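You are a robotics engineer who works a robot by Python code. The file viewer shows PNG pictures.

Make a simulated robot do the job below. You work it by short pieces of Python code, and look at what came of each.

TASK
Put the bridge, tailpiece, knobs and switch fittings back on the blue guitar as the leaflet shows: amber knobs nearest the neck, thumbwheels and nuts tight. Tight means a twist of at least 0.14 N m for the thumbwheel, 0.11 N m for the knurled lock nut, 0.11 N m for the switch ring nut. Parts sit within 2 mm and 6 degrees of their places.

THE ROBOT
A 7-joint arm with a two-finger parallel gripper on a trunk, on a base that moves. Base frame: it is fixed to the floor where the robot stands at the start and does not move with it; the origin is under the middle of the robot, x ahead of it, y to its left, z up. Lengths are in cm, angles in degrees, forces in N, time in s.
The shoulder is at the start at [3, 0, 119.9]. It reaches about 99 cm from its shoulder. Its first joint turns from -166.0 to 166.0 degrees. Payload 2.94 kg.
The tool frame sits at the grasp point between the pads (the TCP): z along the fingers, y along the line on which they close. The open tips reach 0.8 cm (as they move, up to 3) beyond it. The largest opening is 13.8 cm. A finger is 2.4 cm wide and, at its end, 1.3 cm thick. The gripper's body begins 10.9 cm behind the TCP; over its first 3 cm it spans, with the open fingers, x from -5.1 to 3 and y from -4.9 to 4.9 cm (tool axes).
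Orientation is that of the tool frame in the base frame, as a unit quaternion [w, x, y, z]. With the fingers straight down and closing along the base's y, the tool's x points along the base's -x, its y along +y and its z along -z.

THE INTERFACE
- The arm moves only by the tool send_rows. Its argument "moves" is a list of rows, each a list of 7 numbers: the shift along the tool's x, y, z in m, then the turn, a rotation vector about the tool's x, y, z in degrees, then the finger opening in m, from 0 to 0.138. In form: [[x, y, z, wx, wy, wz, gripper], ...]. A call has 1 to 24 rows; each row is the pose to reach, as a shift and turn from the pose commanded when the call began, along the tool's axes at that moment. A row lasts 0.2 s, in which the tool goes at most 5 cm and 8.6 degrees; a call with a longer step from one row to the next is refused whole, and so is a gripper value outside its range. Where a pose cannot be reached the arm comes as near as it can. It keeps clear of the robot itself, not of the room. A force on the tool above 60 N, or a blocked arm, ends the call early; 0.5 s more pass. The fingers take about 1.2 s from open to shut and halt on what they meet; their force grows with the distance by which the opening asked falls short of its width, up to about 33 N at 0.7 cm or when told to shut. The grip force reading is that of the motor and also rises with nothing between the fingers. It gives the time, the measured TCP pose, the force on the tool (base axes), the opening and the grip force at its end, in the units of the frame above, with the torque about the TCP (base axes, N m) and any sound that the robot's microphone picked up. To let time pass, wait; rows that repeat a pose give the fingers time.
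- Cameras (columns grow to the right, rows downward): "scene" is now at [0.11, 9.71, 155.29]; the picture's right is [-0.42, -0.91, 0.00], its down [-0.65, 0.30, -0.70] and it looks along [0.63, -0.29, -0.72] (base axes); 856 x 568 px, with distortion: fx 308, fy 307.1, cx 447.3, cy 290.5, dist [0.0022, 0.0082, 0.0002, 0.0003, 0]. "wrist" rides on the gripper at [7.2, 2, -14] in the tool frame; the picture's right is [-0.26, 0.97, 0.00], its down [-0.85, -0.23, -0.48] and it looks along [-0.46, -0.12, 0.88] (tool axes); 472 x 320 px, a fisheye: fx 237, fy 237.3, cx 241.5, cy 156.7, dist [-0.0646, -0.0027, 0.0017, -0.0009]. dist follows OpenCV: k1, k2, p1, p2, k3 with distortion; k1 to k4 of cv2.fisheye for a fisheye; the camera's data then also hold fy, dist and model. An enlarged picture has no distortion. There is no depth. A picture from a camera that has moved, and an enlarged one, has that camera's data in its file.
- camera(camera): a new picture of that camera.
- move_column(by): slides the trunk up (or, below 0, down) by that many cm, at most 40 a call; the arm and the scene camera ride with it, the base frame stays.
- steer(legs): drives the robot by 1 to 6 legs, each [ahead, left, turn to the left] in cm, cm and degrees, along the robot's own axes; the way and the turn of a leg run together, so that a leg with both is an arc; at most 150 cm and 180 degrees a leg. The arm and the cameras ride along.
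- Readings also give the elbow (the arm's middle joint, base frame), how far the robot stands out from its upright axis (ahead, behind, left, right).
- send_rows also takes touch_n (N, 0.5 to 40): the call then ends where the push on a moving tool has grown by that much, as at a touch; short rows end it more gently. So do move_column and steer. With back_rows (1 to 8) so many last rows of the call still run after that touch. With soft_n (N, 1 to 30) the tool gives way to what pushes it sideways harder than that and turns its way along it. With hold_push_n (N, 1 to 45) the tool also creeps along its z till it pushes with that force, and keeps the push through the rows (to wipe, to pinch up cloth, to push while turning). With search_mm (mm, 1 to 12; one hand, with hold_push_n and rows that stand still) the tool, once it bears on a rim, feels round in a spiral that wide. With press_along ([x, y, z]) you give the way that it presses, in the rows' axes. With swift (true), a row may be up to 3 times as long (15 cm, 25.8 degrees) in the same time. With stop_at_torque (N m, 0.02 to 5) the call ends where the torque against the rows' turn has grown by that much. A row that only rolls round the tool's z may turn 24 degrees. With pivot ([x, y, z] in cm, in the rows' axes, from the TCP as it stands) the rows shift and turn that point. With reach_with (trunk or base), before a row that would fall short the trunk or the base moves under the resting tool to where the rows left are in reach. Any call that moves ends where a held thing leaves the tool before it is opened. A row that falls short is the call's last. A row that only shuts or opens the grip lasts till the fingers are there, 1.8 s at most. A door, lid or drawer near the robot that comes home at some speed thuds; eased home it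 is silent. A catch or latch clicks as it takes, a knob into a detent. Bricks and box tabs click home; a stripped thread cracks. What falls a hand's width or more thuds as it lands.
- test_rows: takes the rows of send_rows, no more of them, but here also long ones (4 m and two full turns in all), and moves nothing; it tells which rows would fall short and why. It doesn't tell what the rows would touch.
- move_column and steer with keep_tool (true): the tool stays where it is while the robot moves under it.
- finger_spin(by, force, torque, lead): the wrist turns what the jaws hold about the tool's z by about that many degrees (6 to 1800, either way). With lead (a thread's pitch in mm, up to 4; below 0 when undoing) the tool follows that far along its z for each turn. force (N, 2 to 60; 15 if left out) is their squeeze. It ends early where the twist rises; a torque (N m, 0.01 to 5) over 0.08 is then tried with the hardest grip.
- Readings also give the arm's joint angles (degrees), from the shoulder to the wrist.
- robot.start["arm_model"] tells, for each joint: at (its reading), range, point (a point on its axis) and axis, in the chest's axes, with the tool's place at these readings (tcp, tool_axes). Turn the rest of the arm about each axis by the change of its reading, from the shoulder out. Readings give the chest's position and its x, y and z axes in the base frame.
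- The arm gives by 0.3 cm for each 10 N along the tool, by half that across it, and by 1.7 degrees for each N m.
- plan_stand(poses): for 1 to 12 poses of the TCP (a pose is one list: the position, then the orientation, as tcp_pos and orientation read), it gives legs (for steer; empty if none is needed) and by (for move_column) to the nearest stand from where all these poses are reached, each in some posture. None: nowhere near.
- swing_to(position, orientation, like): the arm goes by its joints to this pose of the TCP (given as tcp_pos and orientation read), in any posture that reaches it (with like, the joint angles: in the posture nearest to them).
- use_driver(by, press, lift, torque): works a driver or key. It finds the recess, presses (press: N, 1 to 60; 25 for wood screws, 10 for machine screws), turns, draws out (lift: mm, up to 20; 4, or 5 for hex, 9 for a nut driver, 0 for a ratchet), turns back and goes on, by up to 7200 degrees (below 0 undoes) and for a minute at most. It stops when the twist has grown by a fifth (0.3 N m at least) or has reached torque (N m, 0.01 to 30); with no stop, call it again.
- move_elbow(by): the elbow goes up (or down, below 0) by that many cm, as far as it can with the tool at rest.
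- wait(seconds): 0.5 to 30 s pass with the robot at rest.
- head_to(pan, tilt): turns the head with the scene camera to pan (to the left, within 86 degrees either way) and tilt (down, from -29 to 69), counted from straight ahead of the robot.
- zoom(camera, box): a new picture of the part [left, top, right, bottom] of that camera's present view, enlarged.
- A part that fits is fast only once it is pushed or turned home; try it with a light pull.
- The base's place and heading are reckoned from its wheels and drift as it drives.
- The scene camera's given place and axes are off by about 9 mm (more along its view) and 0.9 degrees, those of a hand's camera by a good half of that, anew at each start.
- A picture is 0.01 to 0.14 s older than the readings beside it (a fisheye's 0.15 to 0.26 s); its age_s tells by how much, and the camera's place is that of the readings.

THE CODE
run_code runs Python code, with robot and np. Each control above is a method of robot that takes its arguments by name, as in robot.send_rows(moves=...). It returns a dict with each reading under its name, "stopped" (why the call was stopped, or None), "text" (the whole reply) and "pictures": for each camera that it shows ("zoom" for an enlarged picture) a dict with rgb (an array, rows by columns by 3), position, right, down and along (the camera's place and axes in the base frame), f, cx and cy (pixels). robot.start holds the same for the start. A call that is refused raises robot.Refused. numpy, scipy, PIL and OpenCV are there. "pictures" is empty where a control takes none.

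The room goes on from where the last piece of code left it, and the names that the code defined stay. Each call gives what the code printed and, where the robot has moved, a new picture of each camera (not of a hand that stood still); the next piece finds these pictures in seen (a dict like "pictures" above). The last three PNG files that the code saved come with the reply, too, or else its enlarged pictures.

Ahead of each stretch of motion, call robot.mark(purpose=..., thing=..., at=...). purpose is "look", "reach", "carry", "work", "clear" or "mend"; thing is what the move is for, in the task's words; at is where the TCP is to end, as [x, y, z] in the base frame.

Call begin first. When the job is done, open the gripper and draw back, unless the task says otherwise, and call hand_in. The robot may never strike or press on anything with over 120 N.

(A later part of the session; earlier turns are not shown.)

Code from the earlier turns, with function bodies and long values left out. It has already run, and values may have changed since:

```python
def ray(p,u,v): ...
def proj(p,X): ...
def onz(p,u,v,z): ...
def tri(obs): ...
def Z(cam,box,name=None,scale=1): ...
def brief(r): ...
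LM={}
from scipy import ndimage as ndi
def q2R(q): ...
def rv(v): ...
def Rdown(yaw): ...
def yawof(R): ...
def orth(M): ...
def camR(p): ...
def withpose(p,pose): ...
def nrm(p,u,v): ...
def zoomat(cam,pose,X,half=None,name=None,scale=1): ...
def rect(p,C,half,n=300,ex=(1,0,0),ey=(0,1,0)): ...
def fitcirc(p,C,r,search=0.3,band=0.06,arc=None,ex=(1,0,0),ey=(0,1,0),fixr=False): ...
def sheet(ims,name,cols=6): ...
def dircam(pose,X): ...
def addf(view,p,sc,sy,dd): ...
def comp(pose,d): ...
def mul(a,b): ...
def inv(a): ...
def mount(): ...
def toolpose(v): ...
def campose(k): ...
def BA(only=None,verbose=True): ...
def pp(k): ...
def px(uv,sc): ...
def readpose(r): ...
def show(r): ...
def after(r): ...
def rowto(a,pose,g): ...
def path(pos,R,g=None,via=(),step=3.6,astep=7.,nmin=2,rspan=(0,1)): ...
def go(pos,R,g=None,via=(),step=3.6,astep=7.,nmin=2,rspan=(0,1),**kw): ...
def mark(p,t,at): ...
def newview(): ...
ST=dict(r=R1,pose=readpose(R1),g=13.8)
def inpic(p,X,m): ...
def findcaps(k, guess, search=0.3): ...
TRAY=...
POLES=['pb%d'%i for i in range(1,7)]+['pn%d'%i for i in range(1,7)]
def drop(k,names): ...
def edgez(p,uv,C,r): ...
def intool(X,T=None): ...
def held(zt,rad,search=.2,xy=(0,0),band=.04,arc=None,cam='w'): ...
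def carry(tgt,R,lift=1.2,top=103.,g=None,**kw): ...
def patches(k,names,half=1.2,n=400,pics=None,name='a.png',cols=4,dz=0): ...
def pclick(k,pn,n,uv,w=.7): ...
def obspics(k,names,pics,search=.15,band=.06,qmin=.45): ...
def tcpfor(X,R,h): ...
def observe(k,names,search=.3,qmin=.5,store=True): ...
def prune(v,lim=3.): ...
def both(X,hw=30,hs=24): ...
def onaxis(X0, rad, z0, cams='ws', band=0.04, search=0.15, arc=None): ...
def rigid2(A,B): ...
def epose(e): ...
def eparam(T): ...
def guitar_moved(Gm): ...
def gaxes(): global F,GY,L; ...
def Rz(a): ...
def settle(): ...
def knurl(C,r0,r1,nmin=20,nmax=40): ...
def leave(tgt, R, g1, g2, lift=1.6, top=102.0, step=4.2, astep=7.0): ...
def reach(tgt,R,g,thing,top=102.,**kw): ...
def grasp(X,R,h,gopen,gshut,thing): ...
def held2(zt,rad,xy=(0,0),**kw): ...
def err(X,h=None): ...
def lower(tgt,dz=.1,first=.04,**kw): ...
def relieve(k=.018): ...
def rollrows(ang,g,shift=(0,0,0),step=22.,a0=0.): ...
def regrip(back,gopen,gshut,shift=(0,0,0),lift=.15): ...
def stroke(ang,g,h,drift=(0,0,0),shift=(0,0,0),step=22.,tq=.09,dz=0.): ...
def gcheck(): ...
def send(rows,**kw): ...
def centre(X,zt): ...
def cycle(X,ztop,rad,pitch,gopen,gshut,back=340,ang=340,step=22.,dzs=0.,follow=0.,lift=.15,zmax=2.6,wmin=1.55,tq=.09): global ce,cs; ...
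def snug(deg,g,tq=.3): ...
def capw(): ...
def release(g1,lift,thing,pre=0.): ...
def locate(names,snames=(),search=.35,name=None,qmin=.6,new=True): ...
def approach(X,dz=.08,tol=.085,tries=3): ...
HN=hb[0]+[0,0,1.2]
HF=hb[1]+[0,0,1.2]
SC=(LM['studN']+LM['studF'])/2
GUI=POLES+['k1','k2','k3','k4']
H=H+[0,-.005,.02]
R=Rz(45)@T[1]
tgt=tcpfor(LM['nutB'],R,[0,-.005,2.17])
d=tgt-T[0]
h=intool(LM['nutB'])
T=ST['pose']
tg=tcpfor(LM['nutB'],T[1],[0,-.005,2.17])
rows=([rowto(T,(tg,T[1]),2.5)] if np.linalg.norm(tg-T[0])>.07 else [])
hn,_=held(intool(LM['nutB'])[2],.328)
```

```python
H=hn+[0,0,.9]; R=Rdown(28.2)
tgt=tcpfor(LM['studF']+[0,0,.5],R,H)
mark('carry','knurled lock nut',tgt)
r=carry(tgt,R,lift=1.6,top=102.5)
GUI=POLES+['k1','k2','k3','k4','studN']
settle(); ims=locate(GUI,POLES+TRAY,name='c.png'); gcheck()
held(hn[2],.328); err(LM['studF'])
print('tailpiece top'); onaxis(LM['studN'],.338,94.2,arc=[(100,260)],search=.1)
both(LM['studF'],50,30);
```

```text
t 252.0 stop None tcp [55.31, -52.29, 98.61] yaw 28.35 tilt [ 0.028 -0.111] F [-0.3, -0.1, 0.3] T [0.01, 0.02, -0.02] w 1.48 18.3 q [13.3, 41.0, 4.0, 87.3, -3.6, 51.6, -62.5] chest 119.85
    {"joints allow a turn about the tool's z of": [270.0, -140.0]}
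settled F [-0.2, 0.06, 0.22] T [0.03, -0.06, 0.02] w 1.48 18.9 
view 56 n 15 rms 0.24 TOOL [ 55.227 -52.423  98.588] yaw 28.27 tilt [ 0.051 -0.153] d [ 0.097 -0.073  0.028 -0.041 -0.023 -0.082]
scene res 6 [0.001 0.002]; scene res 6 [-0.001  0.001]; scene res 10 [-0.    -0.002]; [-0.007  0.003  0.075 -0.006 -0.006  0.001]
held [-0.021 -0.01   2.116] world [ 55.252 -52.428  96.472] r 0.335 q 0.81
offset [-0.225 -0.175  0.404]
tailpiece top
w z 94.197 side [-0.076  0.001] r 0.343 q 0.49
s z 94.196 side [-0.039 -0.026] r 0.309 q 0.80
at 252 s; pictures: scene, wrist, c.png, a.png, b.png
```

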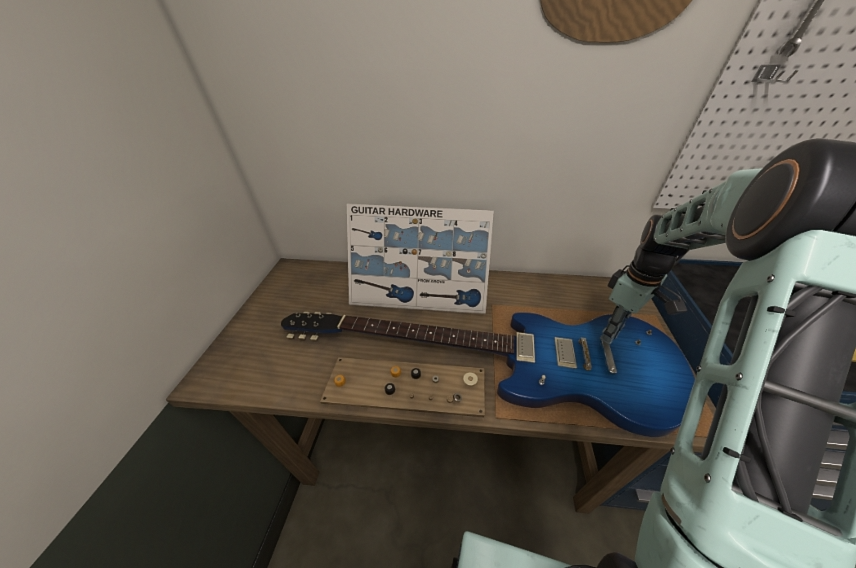

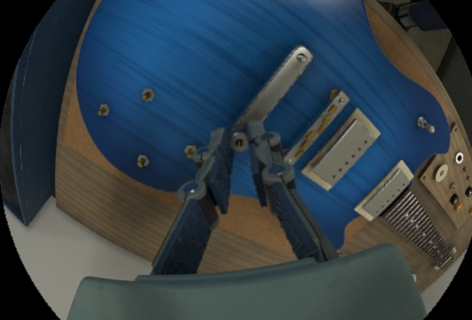

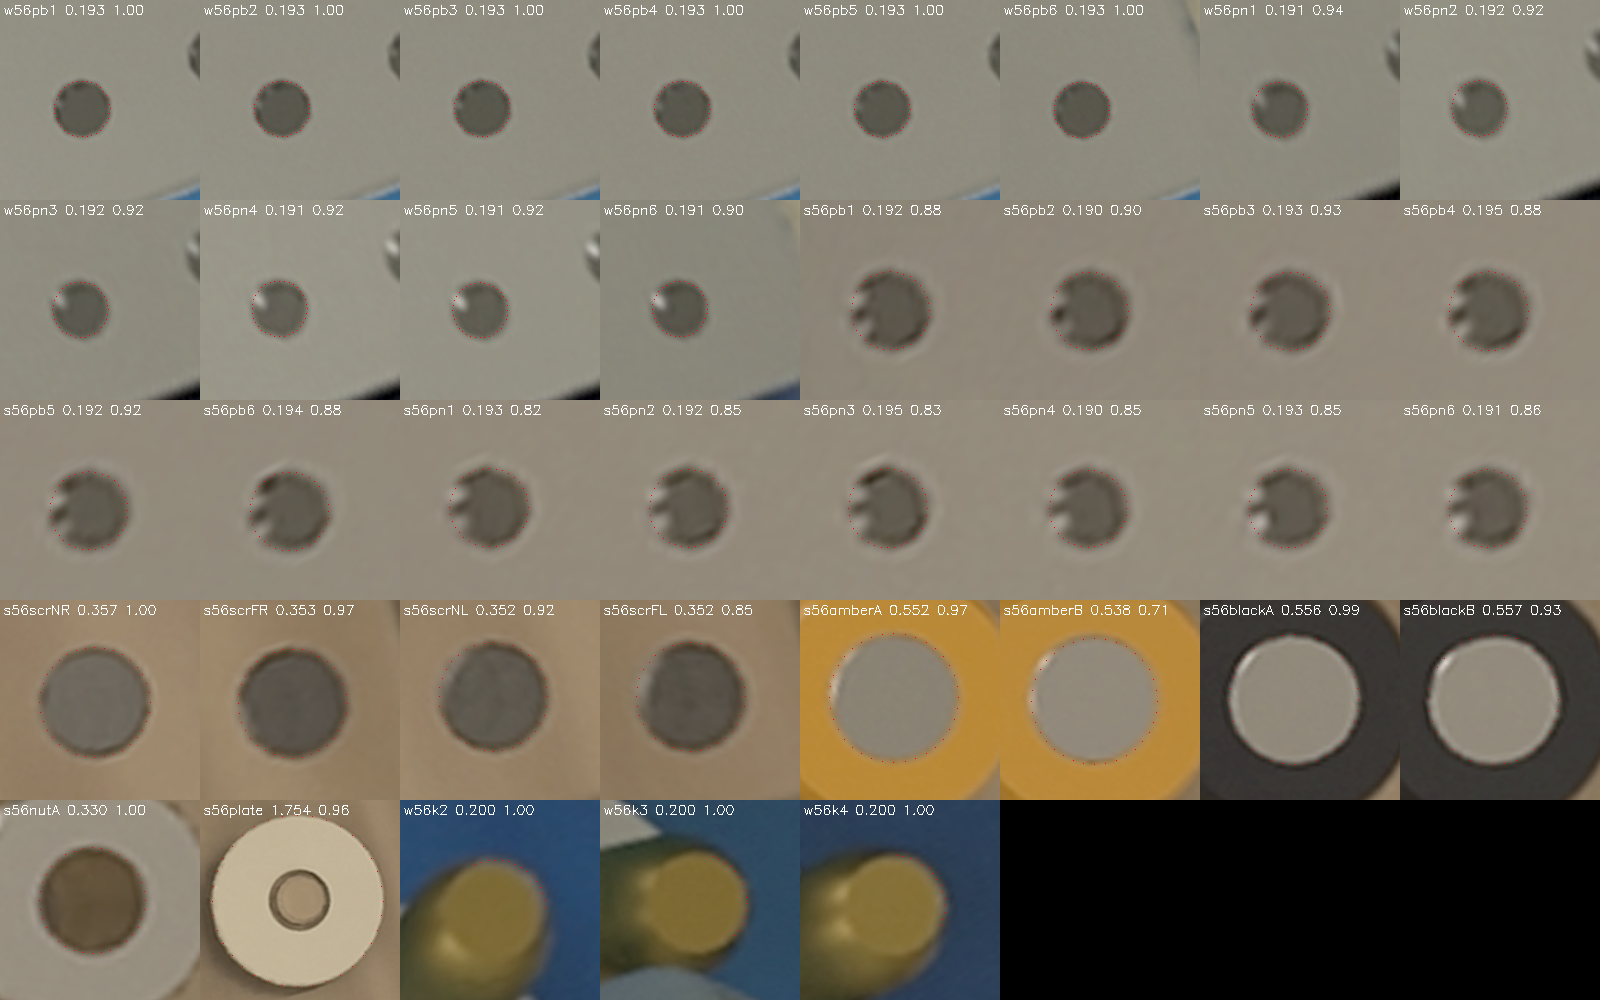

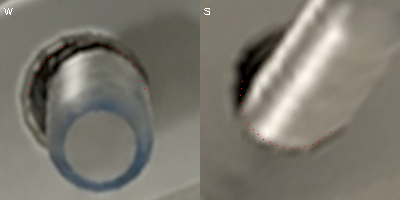

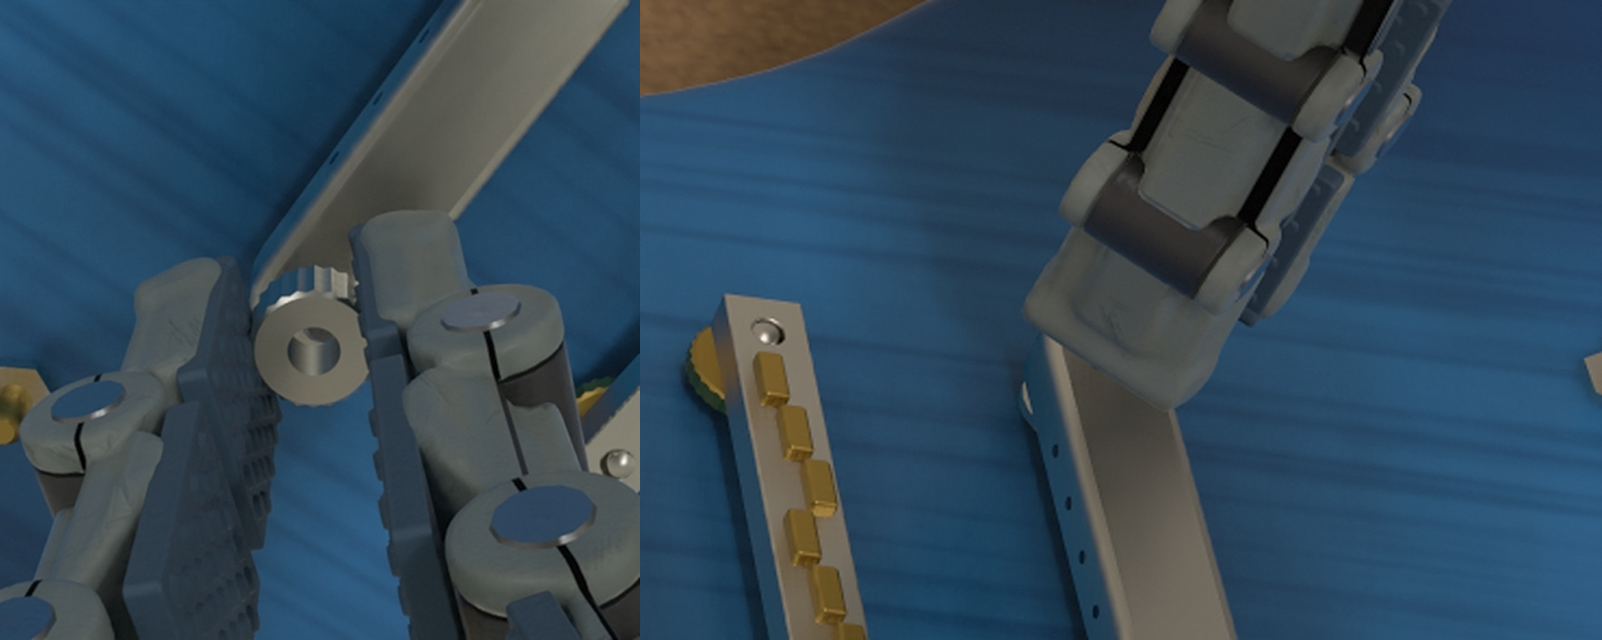

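```python
mark('carry','knurled lock nut',tcpfor(np.r_[LM['studF'][:2],94.6],R,H))
if approach(LM['studF']):
    r=lower(tcpfor(np.r_[LM['studF'][:2],94.25],ST['pose'][1],H),dz=.1,touch_n=5); settle(); locate(GUI); err(LM['studF']); held(hn[2],.328)
both(LM['studF'],50,30);
```

```text
t 253.2 stop None tcp [55.69, -52.11, 98.41] yaw 28.35 tilt [ 0.028 -0.111] F [0.2, 0.0, 0.2] T [-0.02, 0.01, 0.01] w 1.48 18.7 q [12.8, 41.5, 4.0, 86.9, -3.6, 51.6, -62.1] chest 119.85
    {"joints allow a turn about the tool's z of": [270.0, -140.0]}
settled F [0.14, 0.26, -0.28] T [-0.01, 0.04, 0.01] w 1.48 18.7 
view 57 n 15 rms 0.25 TOOL [ 55.645 -52.16   98.415] yaw 28.28 tilt [ 0.038 -0.137] d [-0.045 -0.06   0.025 -0.026 -0.011 -0.068]
offset [0.193 0.089 0.231]
t 254.4 stop None tcp [55.36, -52.16, 98.31] yaw 28.35 tilt [0. 0.] F [-0.5, 0.5, -0.3] T [0.01, 0.01, -0.02] w 1.48 18.6 q [13.0, 41.4, 4.0, 87.3, -3.6, 51.3, -62.3] chest 119.85
    {"joints allow a turn about the tool's z of": [270.0, -140.0]}
settled F [0.22, 0.05, -0.02] T [-0.02, 0.02, -0.03] w 1.48 18.6 
view 58 n 15 rms 0.21 TOOL [ 55.377 -52.215  98.288] yaw 28.27 tilt [ 0.033 -0.143] d [ 0.037 -0.055 -0.012 -0.032 -0.005 -0.078]
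offset [-0.076  0.033  0.104]
t 257.4 stop stopped in row 10: the force on the tool changed by as much as was asked; the commanded pose now lies on the row's line, as far along as the tool got tcp [55.49, -52.27, 97.72] yaw 28.24 tilt [ 0.112 -0.444] F [1.1, -2.5, 0.5] T [0.01, -0.04, 0.0] w 1.48 18.4 q [12.9, 41.8, 3.9, 87.7, -3.8, 50.3, -62.0] chest 119.85
    {"joints allow a turn about the tool's z of": [270.0, -140.0], 'stopped in row 10': "the force on the tool changed by as much as was asked; the commanded pose now lies on the row's line, as far along as the tool got"}
settled F [0.84, -3.29, -0.1] T [-0.06, 0.04, -0.02] w 1.48 18.4 
view 59 n 15 rms 0.23 TOOL [ 55.444 -52.241  97.701] yaw 28.20 tilt [ 0.216 -0.389] d [-0.046  0.019 -0.019  0.028  0.006 -0.038]
offset [ 0.    -0.006 -0.484]
held [-0.008 -0.014  2.116] world [ 55.465 -52.264  95.584] r 0.331 q 0.81
at 258 s; pictures: scene, wrist, b.png
```

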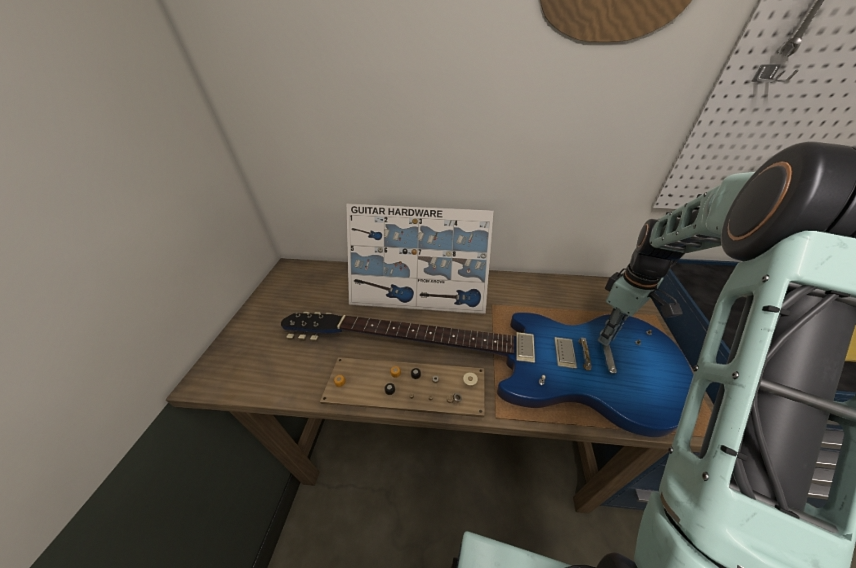

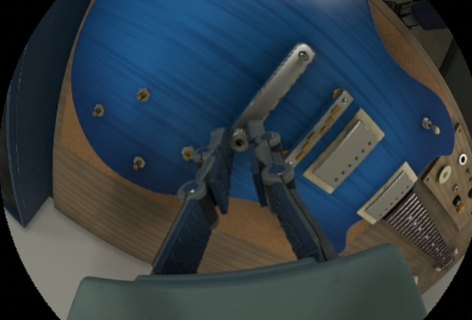

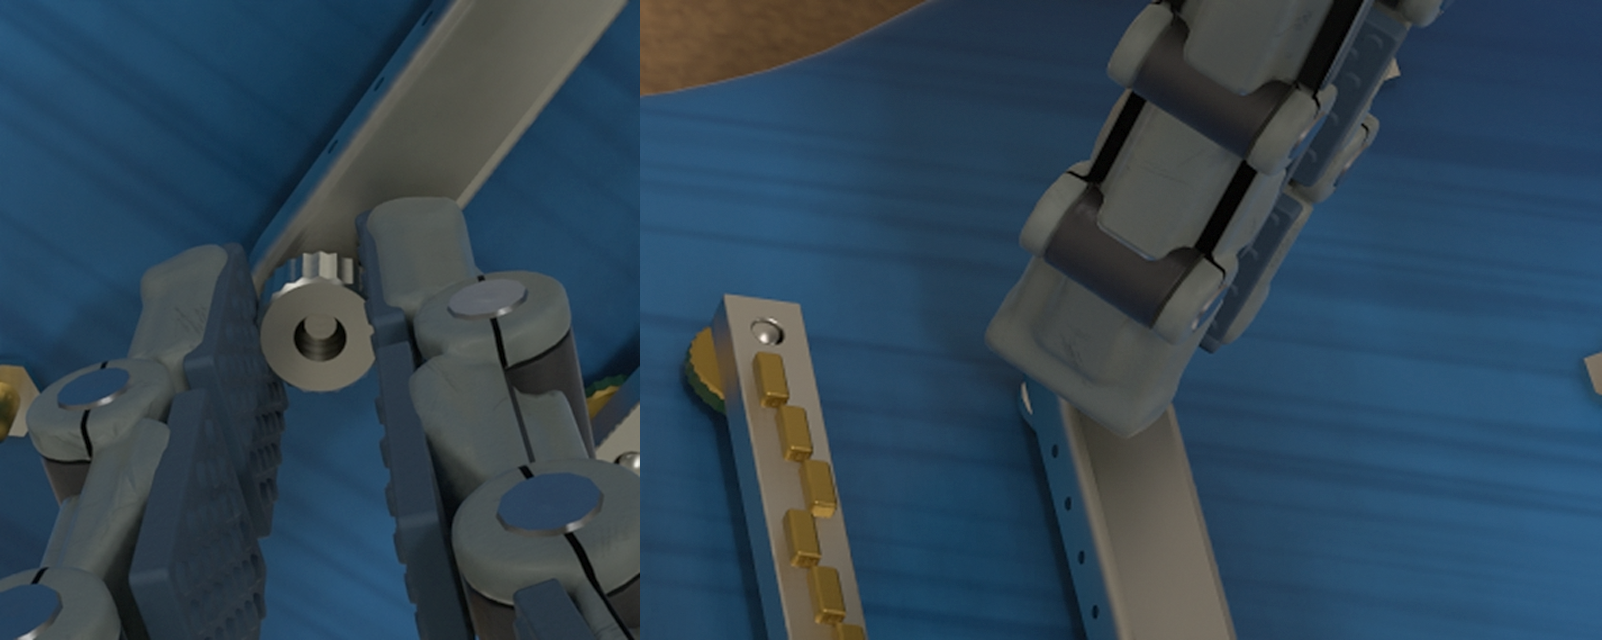

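```python
def approach(X,dz=.08,tol=.085,tries=3):
    for i in range(tries):
        T=ST['pose']; d=tcpfor(X+[0,0,dz],T[1],H)-T[0]; k=.65 if i==0 else .85
        r=go(T[0]+d*[k,k,1],T[1],step=.4,nmin=1 if i else 2); settle(); locate(GUI); e=err(X)
        if np.hypot(*e[:2])<tol: return True
        if np.linalg.norm(ST['r']['mean force'])>3: return False
        dz=min(dz,max(.03,e[2]))
    return False
mark('work','knurled lock nut',ST['pose'][0])
r=stroke(233,1.05,(0,0),shift=relieve(.018)+[0,0,-.08],dz=-.065)
settle(); locate(GUI,POLES+TRAY[:4]); gcheck(); err(LM['studF']); held(hn[2],.328)
onaxis(LM['studF'],.33,ST['pose'][0][2]-2.116,cams='w')
both(LM['studF'],50,30);
```

```text
t 260.7 stop None tcp [55.44, -52.23, 97.69] yaw 155.18 tilt [0.248 0.063] F [0.3, -1.1, 3.5] T [-0.03, 0.0, 0.04] w 1.49 17.3 q [-20.1, 52.2, -47.8, 87.2, 42.7, 59.9, 139.8] chest 119.86
    {"joints allow a turn about the tool's z of": [40.0, -360.0]}
settled F [-0.08, -1.25, 2.63] T [-0.03, -0.02, 0.02] w 1.49 17.5 
view 60 n 14 rms 0.27 TOOL [ 55.475 -52.262  97.635] yaw 155.03 tilt [ 0.118 -0.035] d [ 0.035 -0.032 -0.045 -0.01  -0.006  0.1  ]
scene res 6 [-0.002  0.001]; scene res 6 [0.001 0.001]; scene res 4 [ 0.003 -0.003]; [-0.009  0.003  0.009 -0.003  0.007  0.002]
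offset [-0.012  0.009 -0.549]
held [ 0.003 -0.007  2.116] world [ 55.484 -52.259  95.519] r 0.330 q 0.82
w z 95.508 side [-0.002 -0.002] r 0.330 q 0.82
at 261 s; pictures: scene, wrist, a.png, b.png
```

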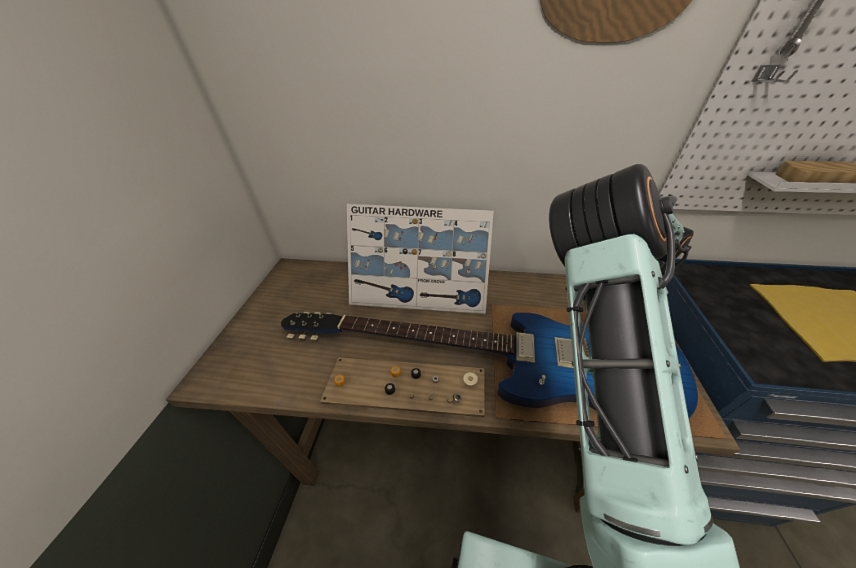

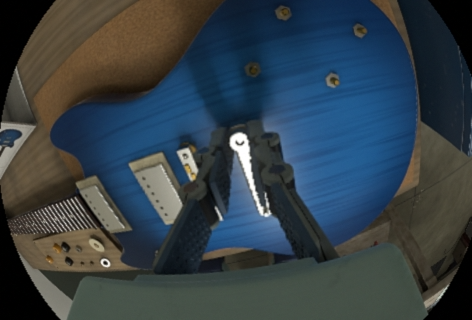

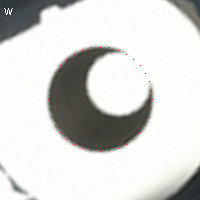

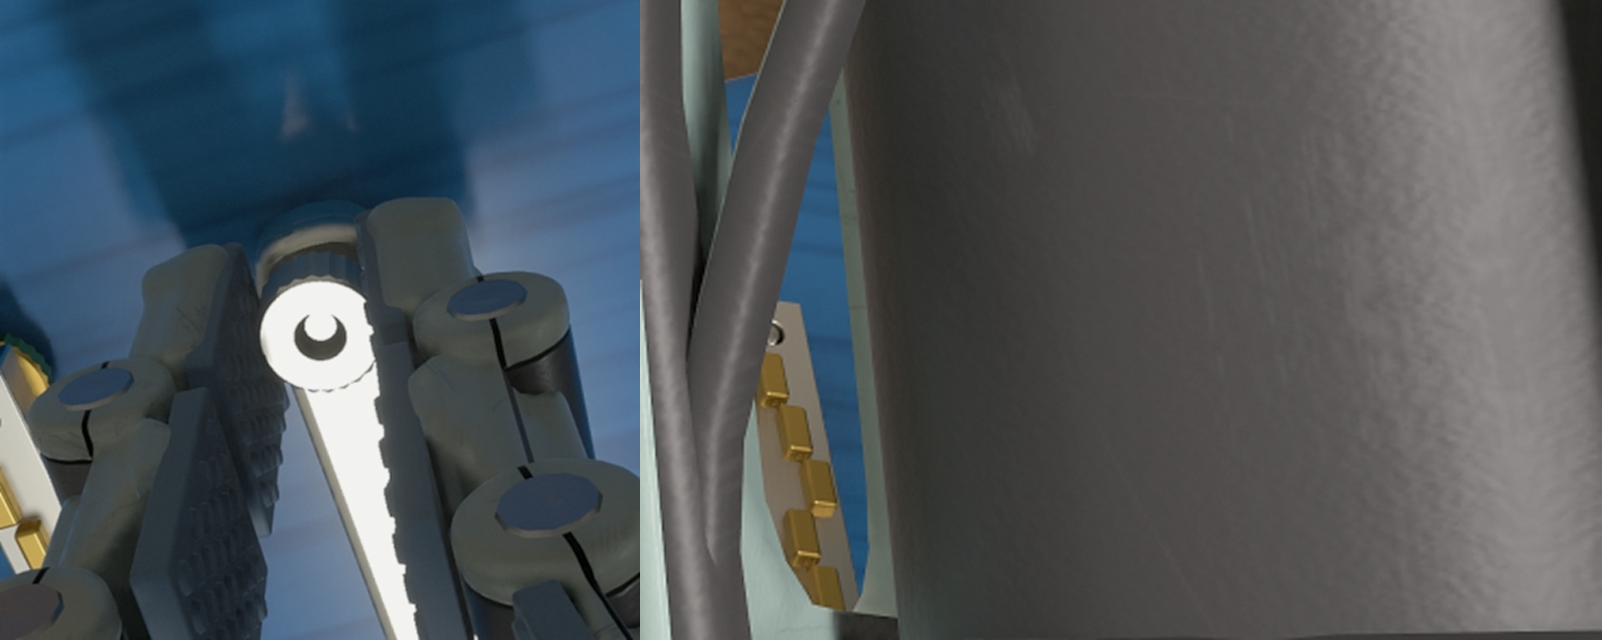

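```python
ST['c']=np.zeros(3); ce,_=centre(LM['studF'],95.51); cs=ce.copy(); zt=95.51
for i in range(4):
    ok=cycle(LM['studF'],zt,.33,.1,2.15,1.05,follow=.3,lift=0.,zmax=2.55,wmin=1.35,step=22. if i<3 else 18.,tq=.08); zt-=.0944
    if not ok: break
print(ok,zt)
both(LM['studF'],50,30);
```

```text
axis in tool [-0.005  0.005  2.125]
t 266.0 stop None tcp [55.46, -52.26, 97.38] yaw 135.33 tilt [-0.044 -0.106] F [-0.3, 0.4, -0.3] T [-0.01, 0.02, 0.03] w 1.56 19.0 q [30.2, 45.9, 29.9, 87.2, -26.3, 53.9, -153.7] chest 119.83
    {"joints allow a turn about the tool's z of": [360.0, -40.0]}
view 61 n 8 rms 0.19 TOOL [ 55.477 -52.255  97.474] yaw 135.25 tilt [-0.017 -0.005] d [ 0.017  0.005  0.094  0.101 -0.027 -0.085]
axis in tool [0.001 0.011 1.964]
t 270.3 stop None tcp [55.45, -52.3, 97.41] yaw 155.04 tilt [-0.161 -0.199] F [0.2, 0.0, -0.1] T [0.06, -0.01, -0.06] w 1.56 18.6 q [-20.1, 52.3, -47.6, 87.2, 42.2, 59.7, 140.4] chest 119.86
    {"joints allow a turn about the tool's z of": [40.0, -360.0]}
settled F [-0.67, -0.08, 0.16] T [0.07, -0.01, 0.02] w 1.56 19.6 
view 62 n 14 rms 0.29 TOOL [ 55.498 -52.262  97.416] yaw 155.13 tilt [-0.26  -0.205] d [ 0.048  0.028  0.006  0.081 -0.038 -0.049]
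scene res 6 [ 0.    -0.001]; scene res 6 [ 0.002 -0.001]; scene res 4 [-0.     0.004]; [ 0.015 -0.007 -0.098 -0.003  0.002 -0.006]
axis in tool [-0.016  0.003  2.001]
w z 95.411 side [-0.003 -0.004] r 0.331 q 0.93
t 275.6 stop None tcp [55.48, -52.3, 97.62] yaw 135.18 tilt [0.15  0.062] F [0.5, 1.3, -0.1] T [0.03, 0.05, 0.02] w 1.52 17.1 q [29.7, 45.4, 28.9, 87.3, -25.2, 53.8, -154.4] chest 119.87
    {"joints allow a turn about the tool's z of": [360.0, -40.0]}
view 63 n 8 rms 0.18 TOOL [ 55.475 -52.264  97.617] yaw 135.19 tilt [0.133 0.011] d [-0.005  0.036 -0.003 -0.052  0.016  0.002]
axis in tool [-0.007  0.007  2.201]
t 279.4 stop None tcp [55.38, -52.18, 97.56] yaw 154.71 tilt [ 0.011 -0.472] F [1.5, -3.0, -0.5] T [-0.03, -0.06, 0.01] w 1.49 16.4 q [-20.2, 51.8, -47.4, 87.7, 42.1, 59.1, 140.7] chest 119.9
    {"joints allow a turn about the tool's z of": [40.0, -360.0]}
settled F [2.02, -1.89, 0.37] T [-0.07, -0.06, -0.02] w 1.49 16.6 
view 64 n 14 rms 0.23 TOOL [ 55.482 -52.249  97.566] yaw 154.65 tilt [ 0.121 -0.513] d [ 0.102 -0.069  0.006  0.096 -0.023  0.061]
scene res 6 [-0.002 -0.001]; scene res 6 [0.003 0.   ]; scene res 4 [0.    0.002]; [ 0.009 -0.007 -0.062 -0.004  0.001 -0.006]
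axis in tool [-0.014  0.003  2.245]
w z 95.331 side [-0.005 -0.006] r 0.331 q 1.00
t 284.7 stop None tcp [55.49, -52.27, 97.72] yaw 135.33 tilt [-0.087 -0.212] F [0.8, 1.4, -0.1] T [0.06, -0.05, -0.03] w 1.56 19.8 q [29.7, 45.8, 29.1, 87.0, -25.8, 53.9, -154.1] chest 119.98
    {"joints allow a turn about the tool's z of": [360.0, -40.0]}
view 65 n 8 rms 0.14 TOOL [ 55.519 -52.32   97.664] yaw 135.29 tilt [-0.092 -0.237] d [ 0.029 -0.05  -0.056 -0.025  0.005 -0.046]
axis in tool [-0.08  -0.015  2.342]
t 289.0 stop None tcp [55.55, -52.29, 97.53] yaw 155.04 tilt [ 0.224 -0.05 ] F [-1.0, -0.2, 2.4] T [0.02, -0.01, -0.03] w 1.56 18.9 q [-20.1, 52.3, -47.9, 87.2, 42.9, 60.0, 139.8] chest 119.89
    {"joints allow a turn about the tool's z of": [40.0, -360.0]}
settled F [-0.35, -0.28, 2.2] T [0.0, -0.01, 0.0] w 1.56 19.1 
view 66 n 14 rms 0.25 TOOL [ 55.522 -52.297  97.545] yaw 155.13 tilt [0.214 0.016] d [-0.028 -0.007  0.015  0.065  0.01   0.086]
scene res 6 [-0.002  0.002]; scene res 6 [-0.    -0.001]; scene res 4 [0.004 0.002]; [-0.003  0.005 -0.065 -0.001  0.014  0.005]
axis in tool [-0.065 -0.003  2.319]
w z 95.234 side [-0.006 -0.007] r 0.331 q 1.00
t 294.4 stop None tcp [55.3, -52.27, 97.38] yaw 135.33 tilt [ 0.212 -0.087] F [-0.9, -0.6, -0.4] T [-0.03, -0.06, 0.04] w 1.5 18.9 q [30.3, 45.8, 29.8, 87.6, -26.2, 53.5, -153.8] chest 119.87
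    {"joints allow a turn about the tool's z of": [360.0, -40.0]}
view 67 n 8 rms 0.62 TOOL [ 55.417 -52.238  97.454] yaw 135.29 tilt [0.169 0.033] d [ 0.117  0.032  0.074  0.12   0.043 -0.046]
axis in tool [ 0.052 -0.013  2.227]
t 297.4 stop stopped in row 13: the torque grew by the amount asked; the commanded pose is now the measured one tcp [55.55, -52.3, 97.28] yaw -62.52 tilt [0. 0.] F [-1.6, 0.2, -1.0] T [0.02, 0.02, 0.02] w 1.5 18.4 q [-0.7, 43.4, -16.3, 87.2, 14.3, 51.4, 15.9] chest 119.86
    {"joints allow a turn about the tool's z of": [180.0, -230.0], 'stopped in row 13': 'the torque grew by the amount asked; the commanded pose is now the measured one'}
settled F [-1.23, 1.01, -0.33] T [0.05, 0.08, 0.08] w 1.5 18.5 
view 68 n 4 rms 0.21 TOOL [ 55.492 -52.257  97.367] yaw -62.47 tilt [-0.   -0.03] d [-0.058  0.043  0.087 -0.03   0.     0.047]
view 68 n 6 rms 0.20 TOOL [ 55.49  -52.258  97.37 ] yaw -62.47 tilt [-0.003 -0.017] d [-0.06   0.042  0.09  -0.017  0.003  0.05 ]
scene res 6 [-0.001  0.002]; scene res 6 [-0.002  0.001]; scene res 4 [ 0.003 -0.003]; [-0.01   0.006  0.066 -0.003 -0.002  0.005]
False 95.13240000000003
at 298 s; pictures: scene, wrist, a.png, b.png
```

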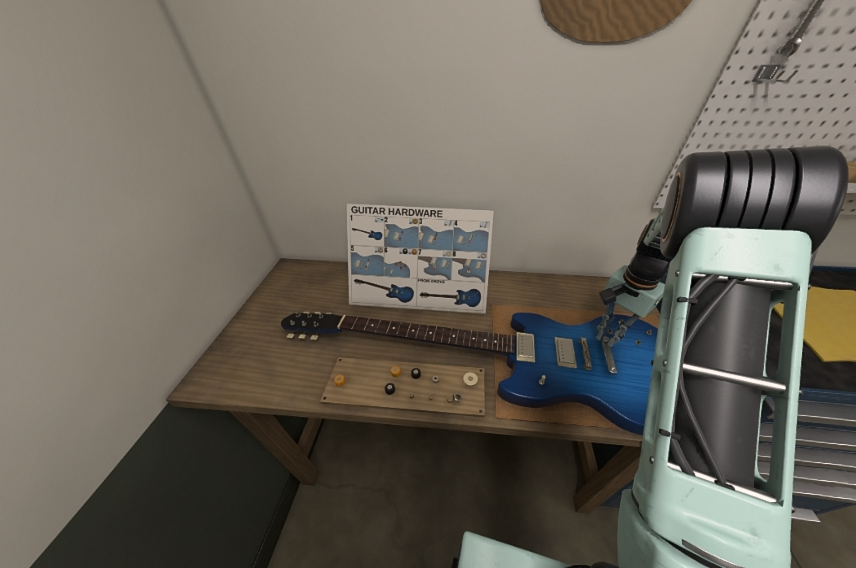

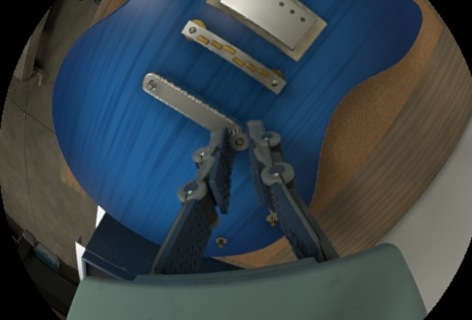

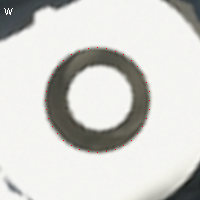

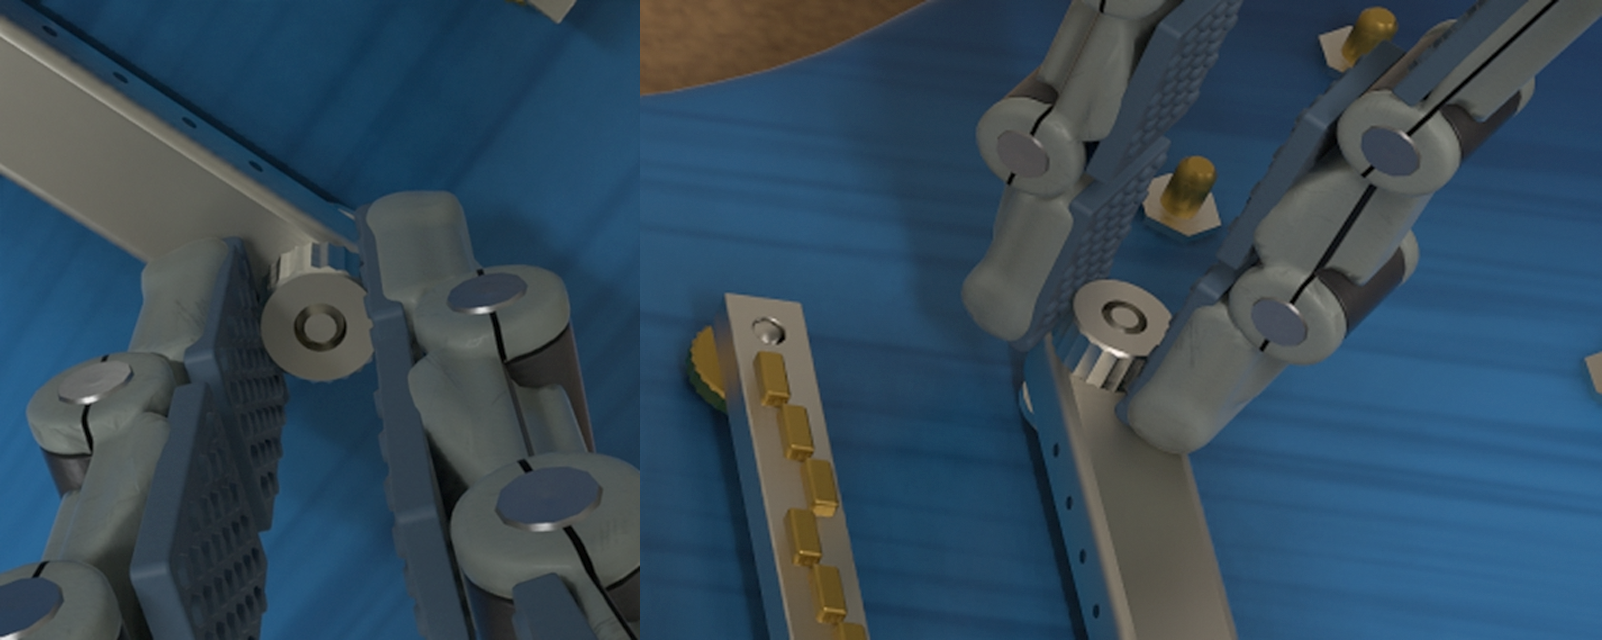

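```python
def tighten(g,deg=7,goal=.15,more=3,tq=.26):
    s=[float(x) for x in ST['pose'][1].T@relieve(.015)/100]; n=int(np.ceil(deg/1.3))
    r=send([[0,0,0,0,0,0,g/100]]+[s+[0,0,deg*np.sin(np.pi/2*i/n)**1.0*.3+.7*deg*i/n,g/100] for i in range(1,n+1)],stop_at_torque=tq)
    t=[r['ft_torque'][2],settle()['ft_torque'][2]]; print('twist',t)
    return np.mean(t),r['stopped']
def kphase(C,r0,r1,k):
    pose=campose('w'+ST['v']); p=zoomat('wrist',pose,C,25); n=500; half=r1+.1
    im=rect(p,C,half,n).astype('f4'); ch=im[...,0]-im[...,2]
    an=np.radians(np.arange(0,360,.5)); rr=np.linspace(r0,r1,8)[:,None]*(n-1)/2/half
    s=ndi.map_coordinates(ch,[(n-1)/2+rr*np.sin(an),(n-1)/2+rr*np.cos(an)],order=1).mean(0); s-=ndi.gaussian_filter1d(s,14,mode='wrap')
    d=C-pose[0]; a0=np.arctan2(d[1],d[0]); w=np.clip(np.cos(an-a0)-.7,0,1)
    print('knurl',{k_:(round(float(-np.degrees(np.angle((s*w*np.exp(-1j*k_*an)).sum()))/k_),2),round(float(abs((s*w*np.exp(-1j*k_*an)).sum())))) for k_ in k}); return (255*(im/255)**.7).astype('u1')
C=np.r_[LM['studF'][:2],95.11]; i1=kphase(C,.74,.82,(20,22,24,26,28))
print(tighten(.7)); locate(GUI); i2=kphase(C,.74,.82,(20,22,24,26,28))
sheet([('before',i1),('after',i2)],'a.png')
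```

```text
knurl {20: (-5.85, 19), 22: (1.47, 14), 24: (-6.5, 20), 26: (2.1, 16), 28: (-2.14, 7)}
t 300.5 stop None tcp [55.55, -52.31, 97.28] yaw -69.64 tilt [-0.159 -0.029] F [-1.1, 0.1, 0.1] T [0.02, -0.05, 0.14] w 1.5 32.9 q [-1.7, 43.8, -17.8, 87.0, 15.7, 52.0, 22.1] chest 119.86
    {"joints allow a turn about the tool's z of": [180.0, -240.0]}
settled F [-0.46, 0.05, 0.43] T [0.03, -0.01, 0.06] w 1.5 32.6 
twist [0.14, 0.06]
(np.float64(0.1), None)
view 69 n 3 rms 0.19 TOOL [ 55.498 -52.24   97.322] yaw -69.62 tilt [-0.164 -0.025] d [-0.052  0.07   0.042  0.003  0.005  0.015]
view 69 n 4 rms 0.25 TOOL [ 55.497 -52.242  97.327] yaw -69.62 tilt [-0.164 -0.012] d [-0.053  0.068  0.047  0.017  0.005  0.02 ]
knurl {20: (4.82, 29), 22: (-5.65, 13), 24: (-2.13, 12), 26: (3.36, 15), 28: (-5.46, 11)}
at 301 s; pictures: scene, wrist, a.png
```

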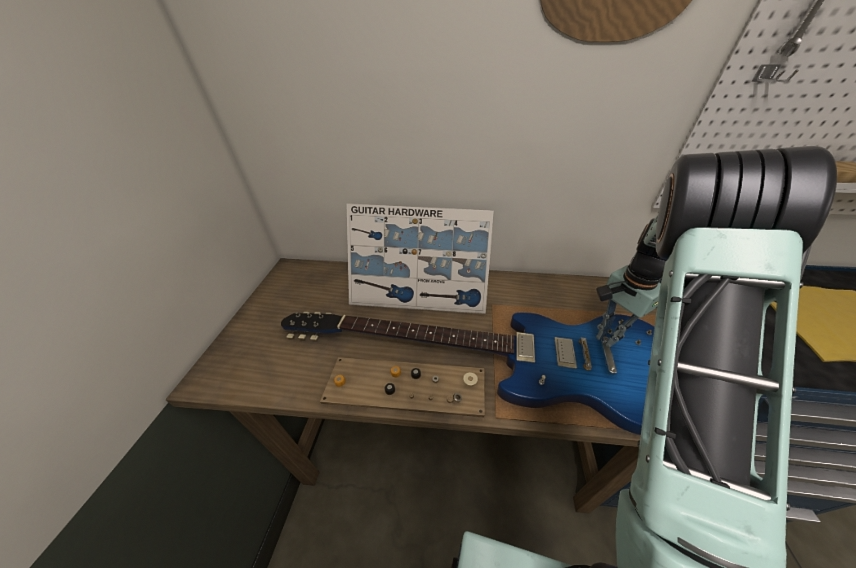

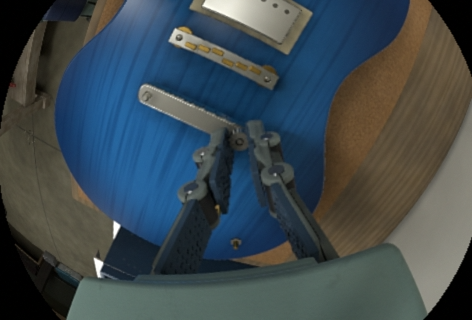

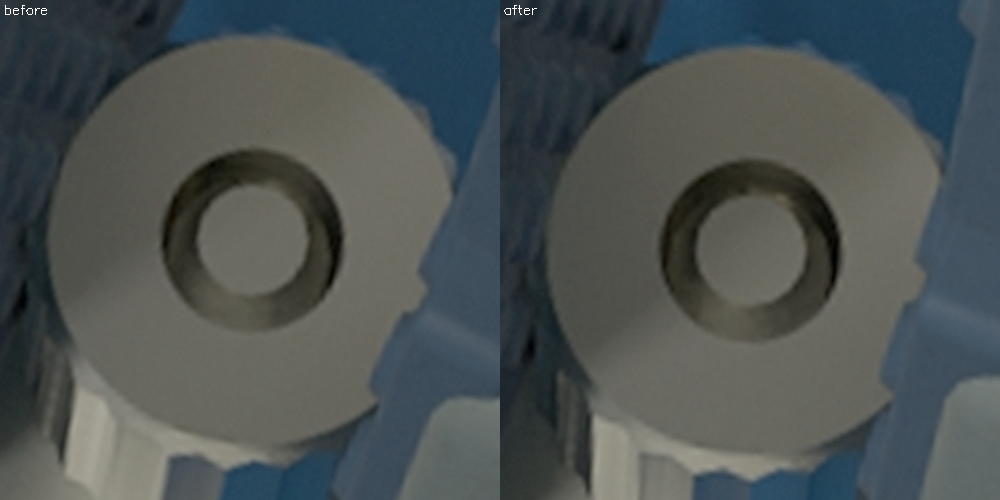

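```python
def more(deg,g,tq=.2):
    n=int(np.ceil(deg/1.3))
    r=send([[0,0,0,0,0,deg*np.sin(np.pi/2*i/n)*.3+.7*deg*i/n,g/100] for i in range(1,n+1)],stop_at_torque=tq)
    t=[r['ft_torque'][2],settle()['ft_torque'][2]]; print('twist',t); return np.mean(t),r['stopped']
print(more(9,.7)); locate(GUI); i3=kphase(C,.74,.82,(20,22,24))
sheet([('before',i2),('after',i3)],'a.png')
```

```text
t 303.5 stop None tcp [55.56, -52.32, 97.4] yaw -78.07 tilt [-0.034  0.322] F [-1.0, -0.9, 0.8] T [0.0, -0.01, 0.26] w 1.5 32.8 q [-2.8, 44.1, -19.6, 86.9, 17.4, 52.3, 29.3] chest 119.86
    {"joints allow a turn about the tool's z of": [170.0, -250.0]}
settled F [-0.8, 0.34, -0.36] T [-0.01, 0.04, 0.13] w 1.5 32.2 
twist [0.26, 0.13]
(np.float64(0.195), None)
view 70 n 3 rms 0.41 TOOL [ 55.501 -52.33   97.399] yaw -78.20 tilt [-0.137  0.375] d [-0.059 -0.01  -0.001 -0.019  0.014  0.189]
view 70 n 5 rms 0.33 TOOL [ 55.5   -52.33   97.397] yaw -78.21 tilt [-0.136  0.37 ] d [-0.06  -0.01  -0.003 -0.024  0.013  0.188]
knurl {20: (5.48, 24), 22: (-3.98, 23), 24: (3.54, 13)}
at 304 s; pictures: scene, wrist, a.png
```

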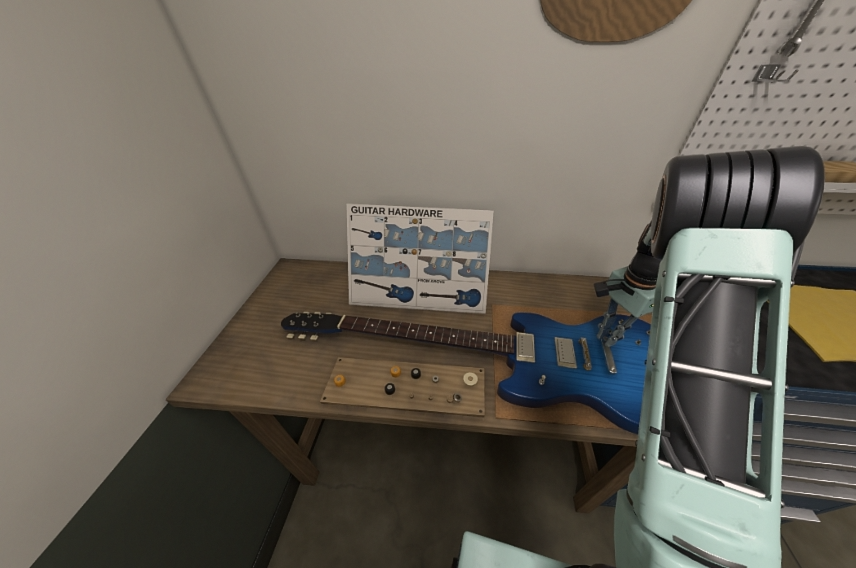

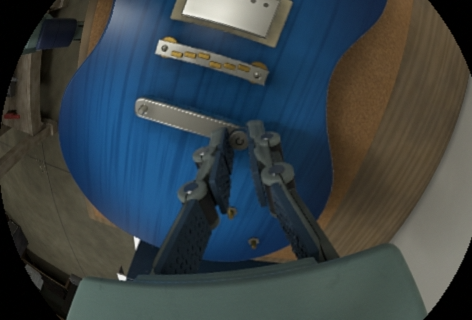

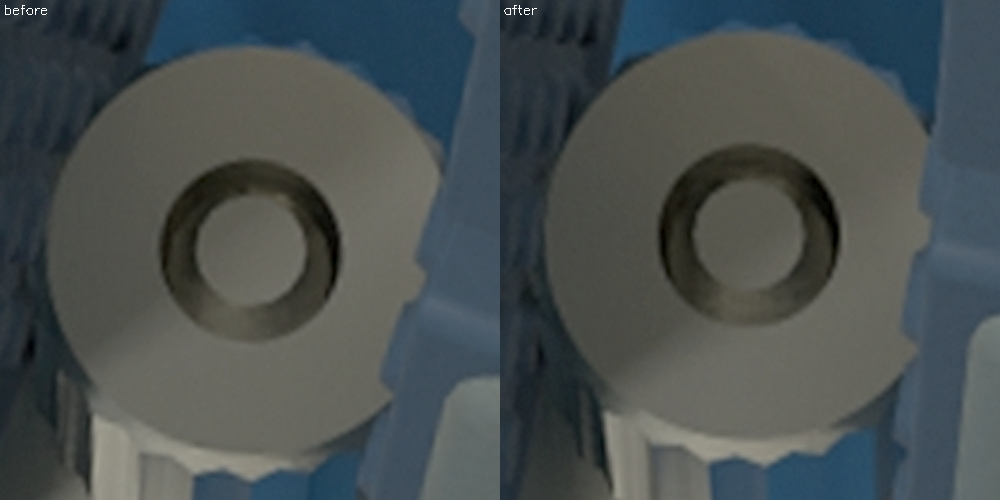

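```python
release(2.3,2.0,'knurled lock nut')
r=reach(LM['nutA']+[0,0,2.3+1.5],15,2.6,'knurled lock nut')
settle(); ims=locate(TRAY,TRAY); print(intool(LM['nutA']))
def grasp(X,h,gopen,gshut,thing,k=.68):
    T=ST['pose']; tgt=tcpfor(X,T[1],h); mark('reach',thing,tgt); d=(tgt-T[0])*[k,k,1]
    rows=[rowto(T,(T[0]+d*[a,a,b],T[1]),gopen) for a,b in ((.6,.25),(1,.6),(1,.88),(1,1))]
    rows.append(rows[-1][:6]+[gshut/100]); return send(rows)
both(LM['nutA'],50,30);
```

```text
t 306.0 stop None tcp [55.38, -52.29, 99.26] yaw -78.72 tilt [-0.032  0.323] F [-0.4, 0.0, -0.7] T [-0.01, 0.0, 0.01] w 2.28 0.0 q [-3.2, 42.4, -20.3, 86.6, 16.9, 54.3, 30.3] chest 119.86
    {"joints allow a turn about the tool's z of": [170.0, -250.0]}
t 310.5 stop None tcp [56.37, -9.0, 93.46] yaw 14.93 tilt [ 0.03  -0.227] F [0.9, 0.6, -0.9] T [-0.01, 0.01, 0.0] w 2.64 0.0 q [-35.9, 35.9, 3.4, 108.7, -3.9, 35.6, 0.7] chest 119.89
    {"joints allow a turn about the tool's z of": [220.0, -220.0]}
settled F [0.0, 0.06, 0.07] T [-0.04, 0.02, -0.01] w 2.64 0.0 
view 71 n 9 rms 0.46 TOOL [56.525 -8.968 93.372] yaw 14.89 tilt [ 0.096 -0.26 ] d [ 0.125  0.042 -0.088 -0.033 -0.066 -0.043]
[0.11  0.124 3.622]
at 311 s; pictures: scene, wrist, b.png
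```

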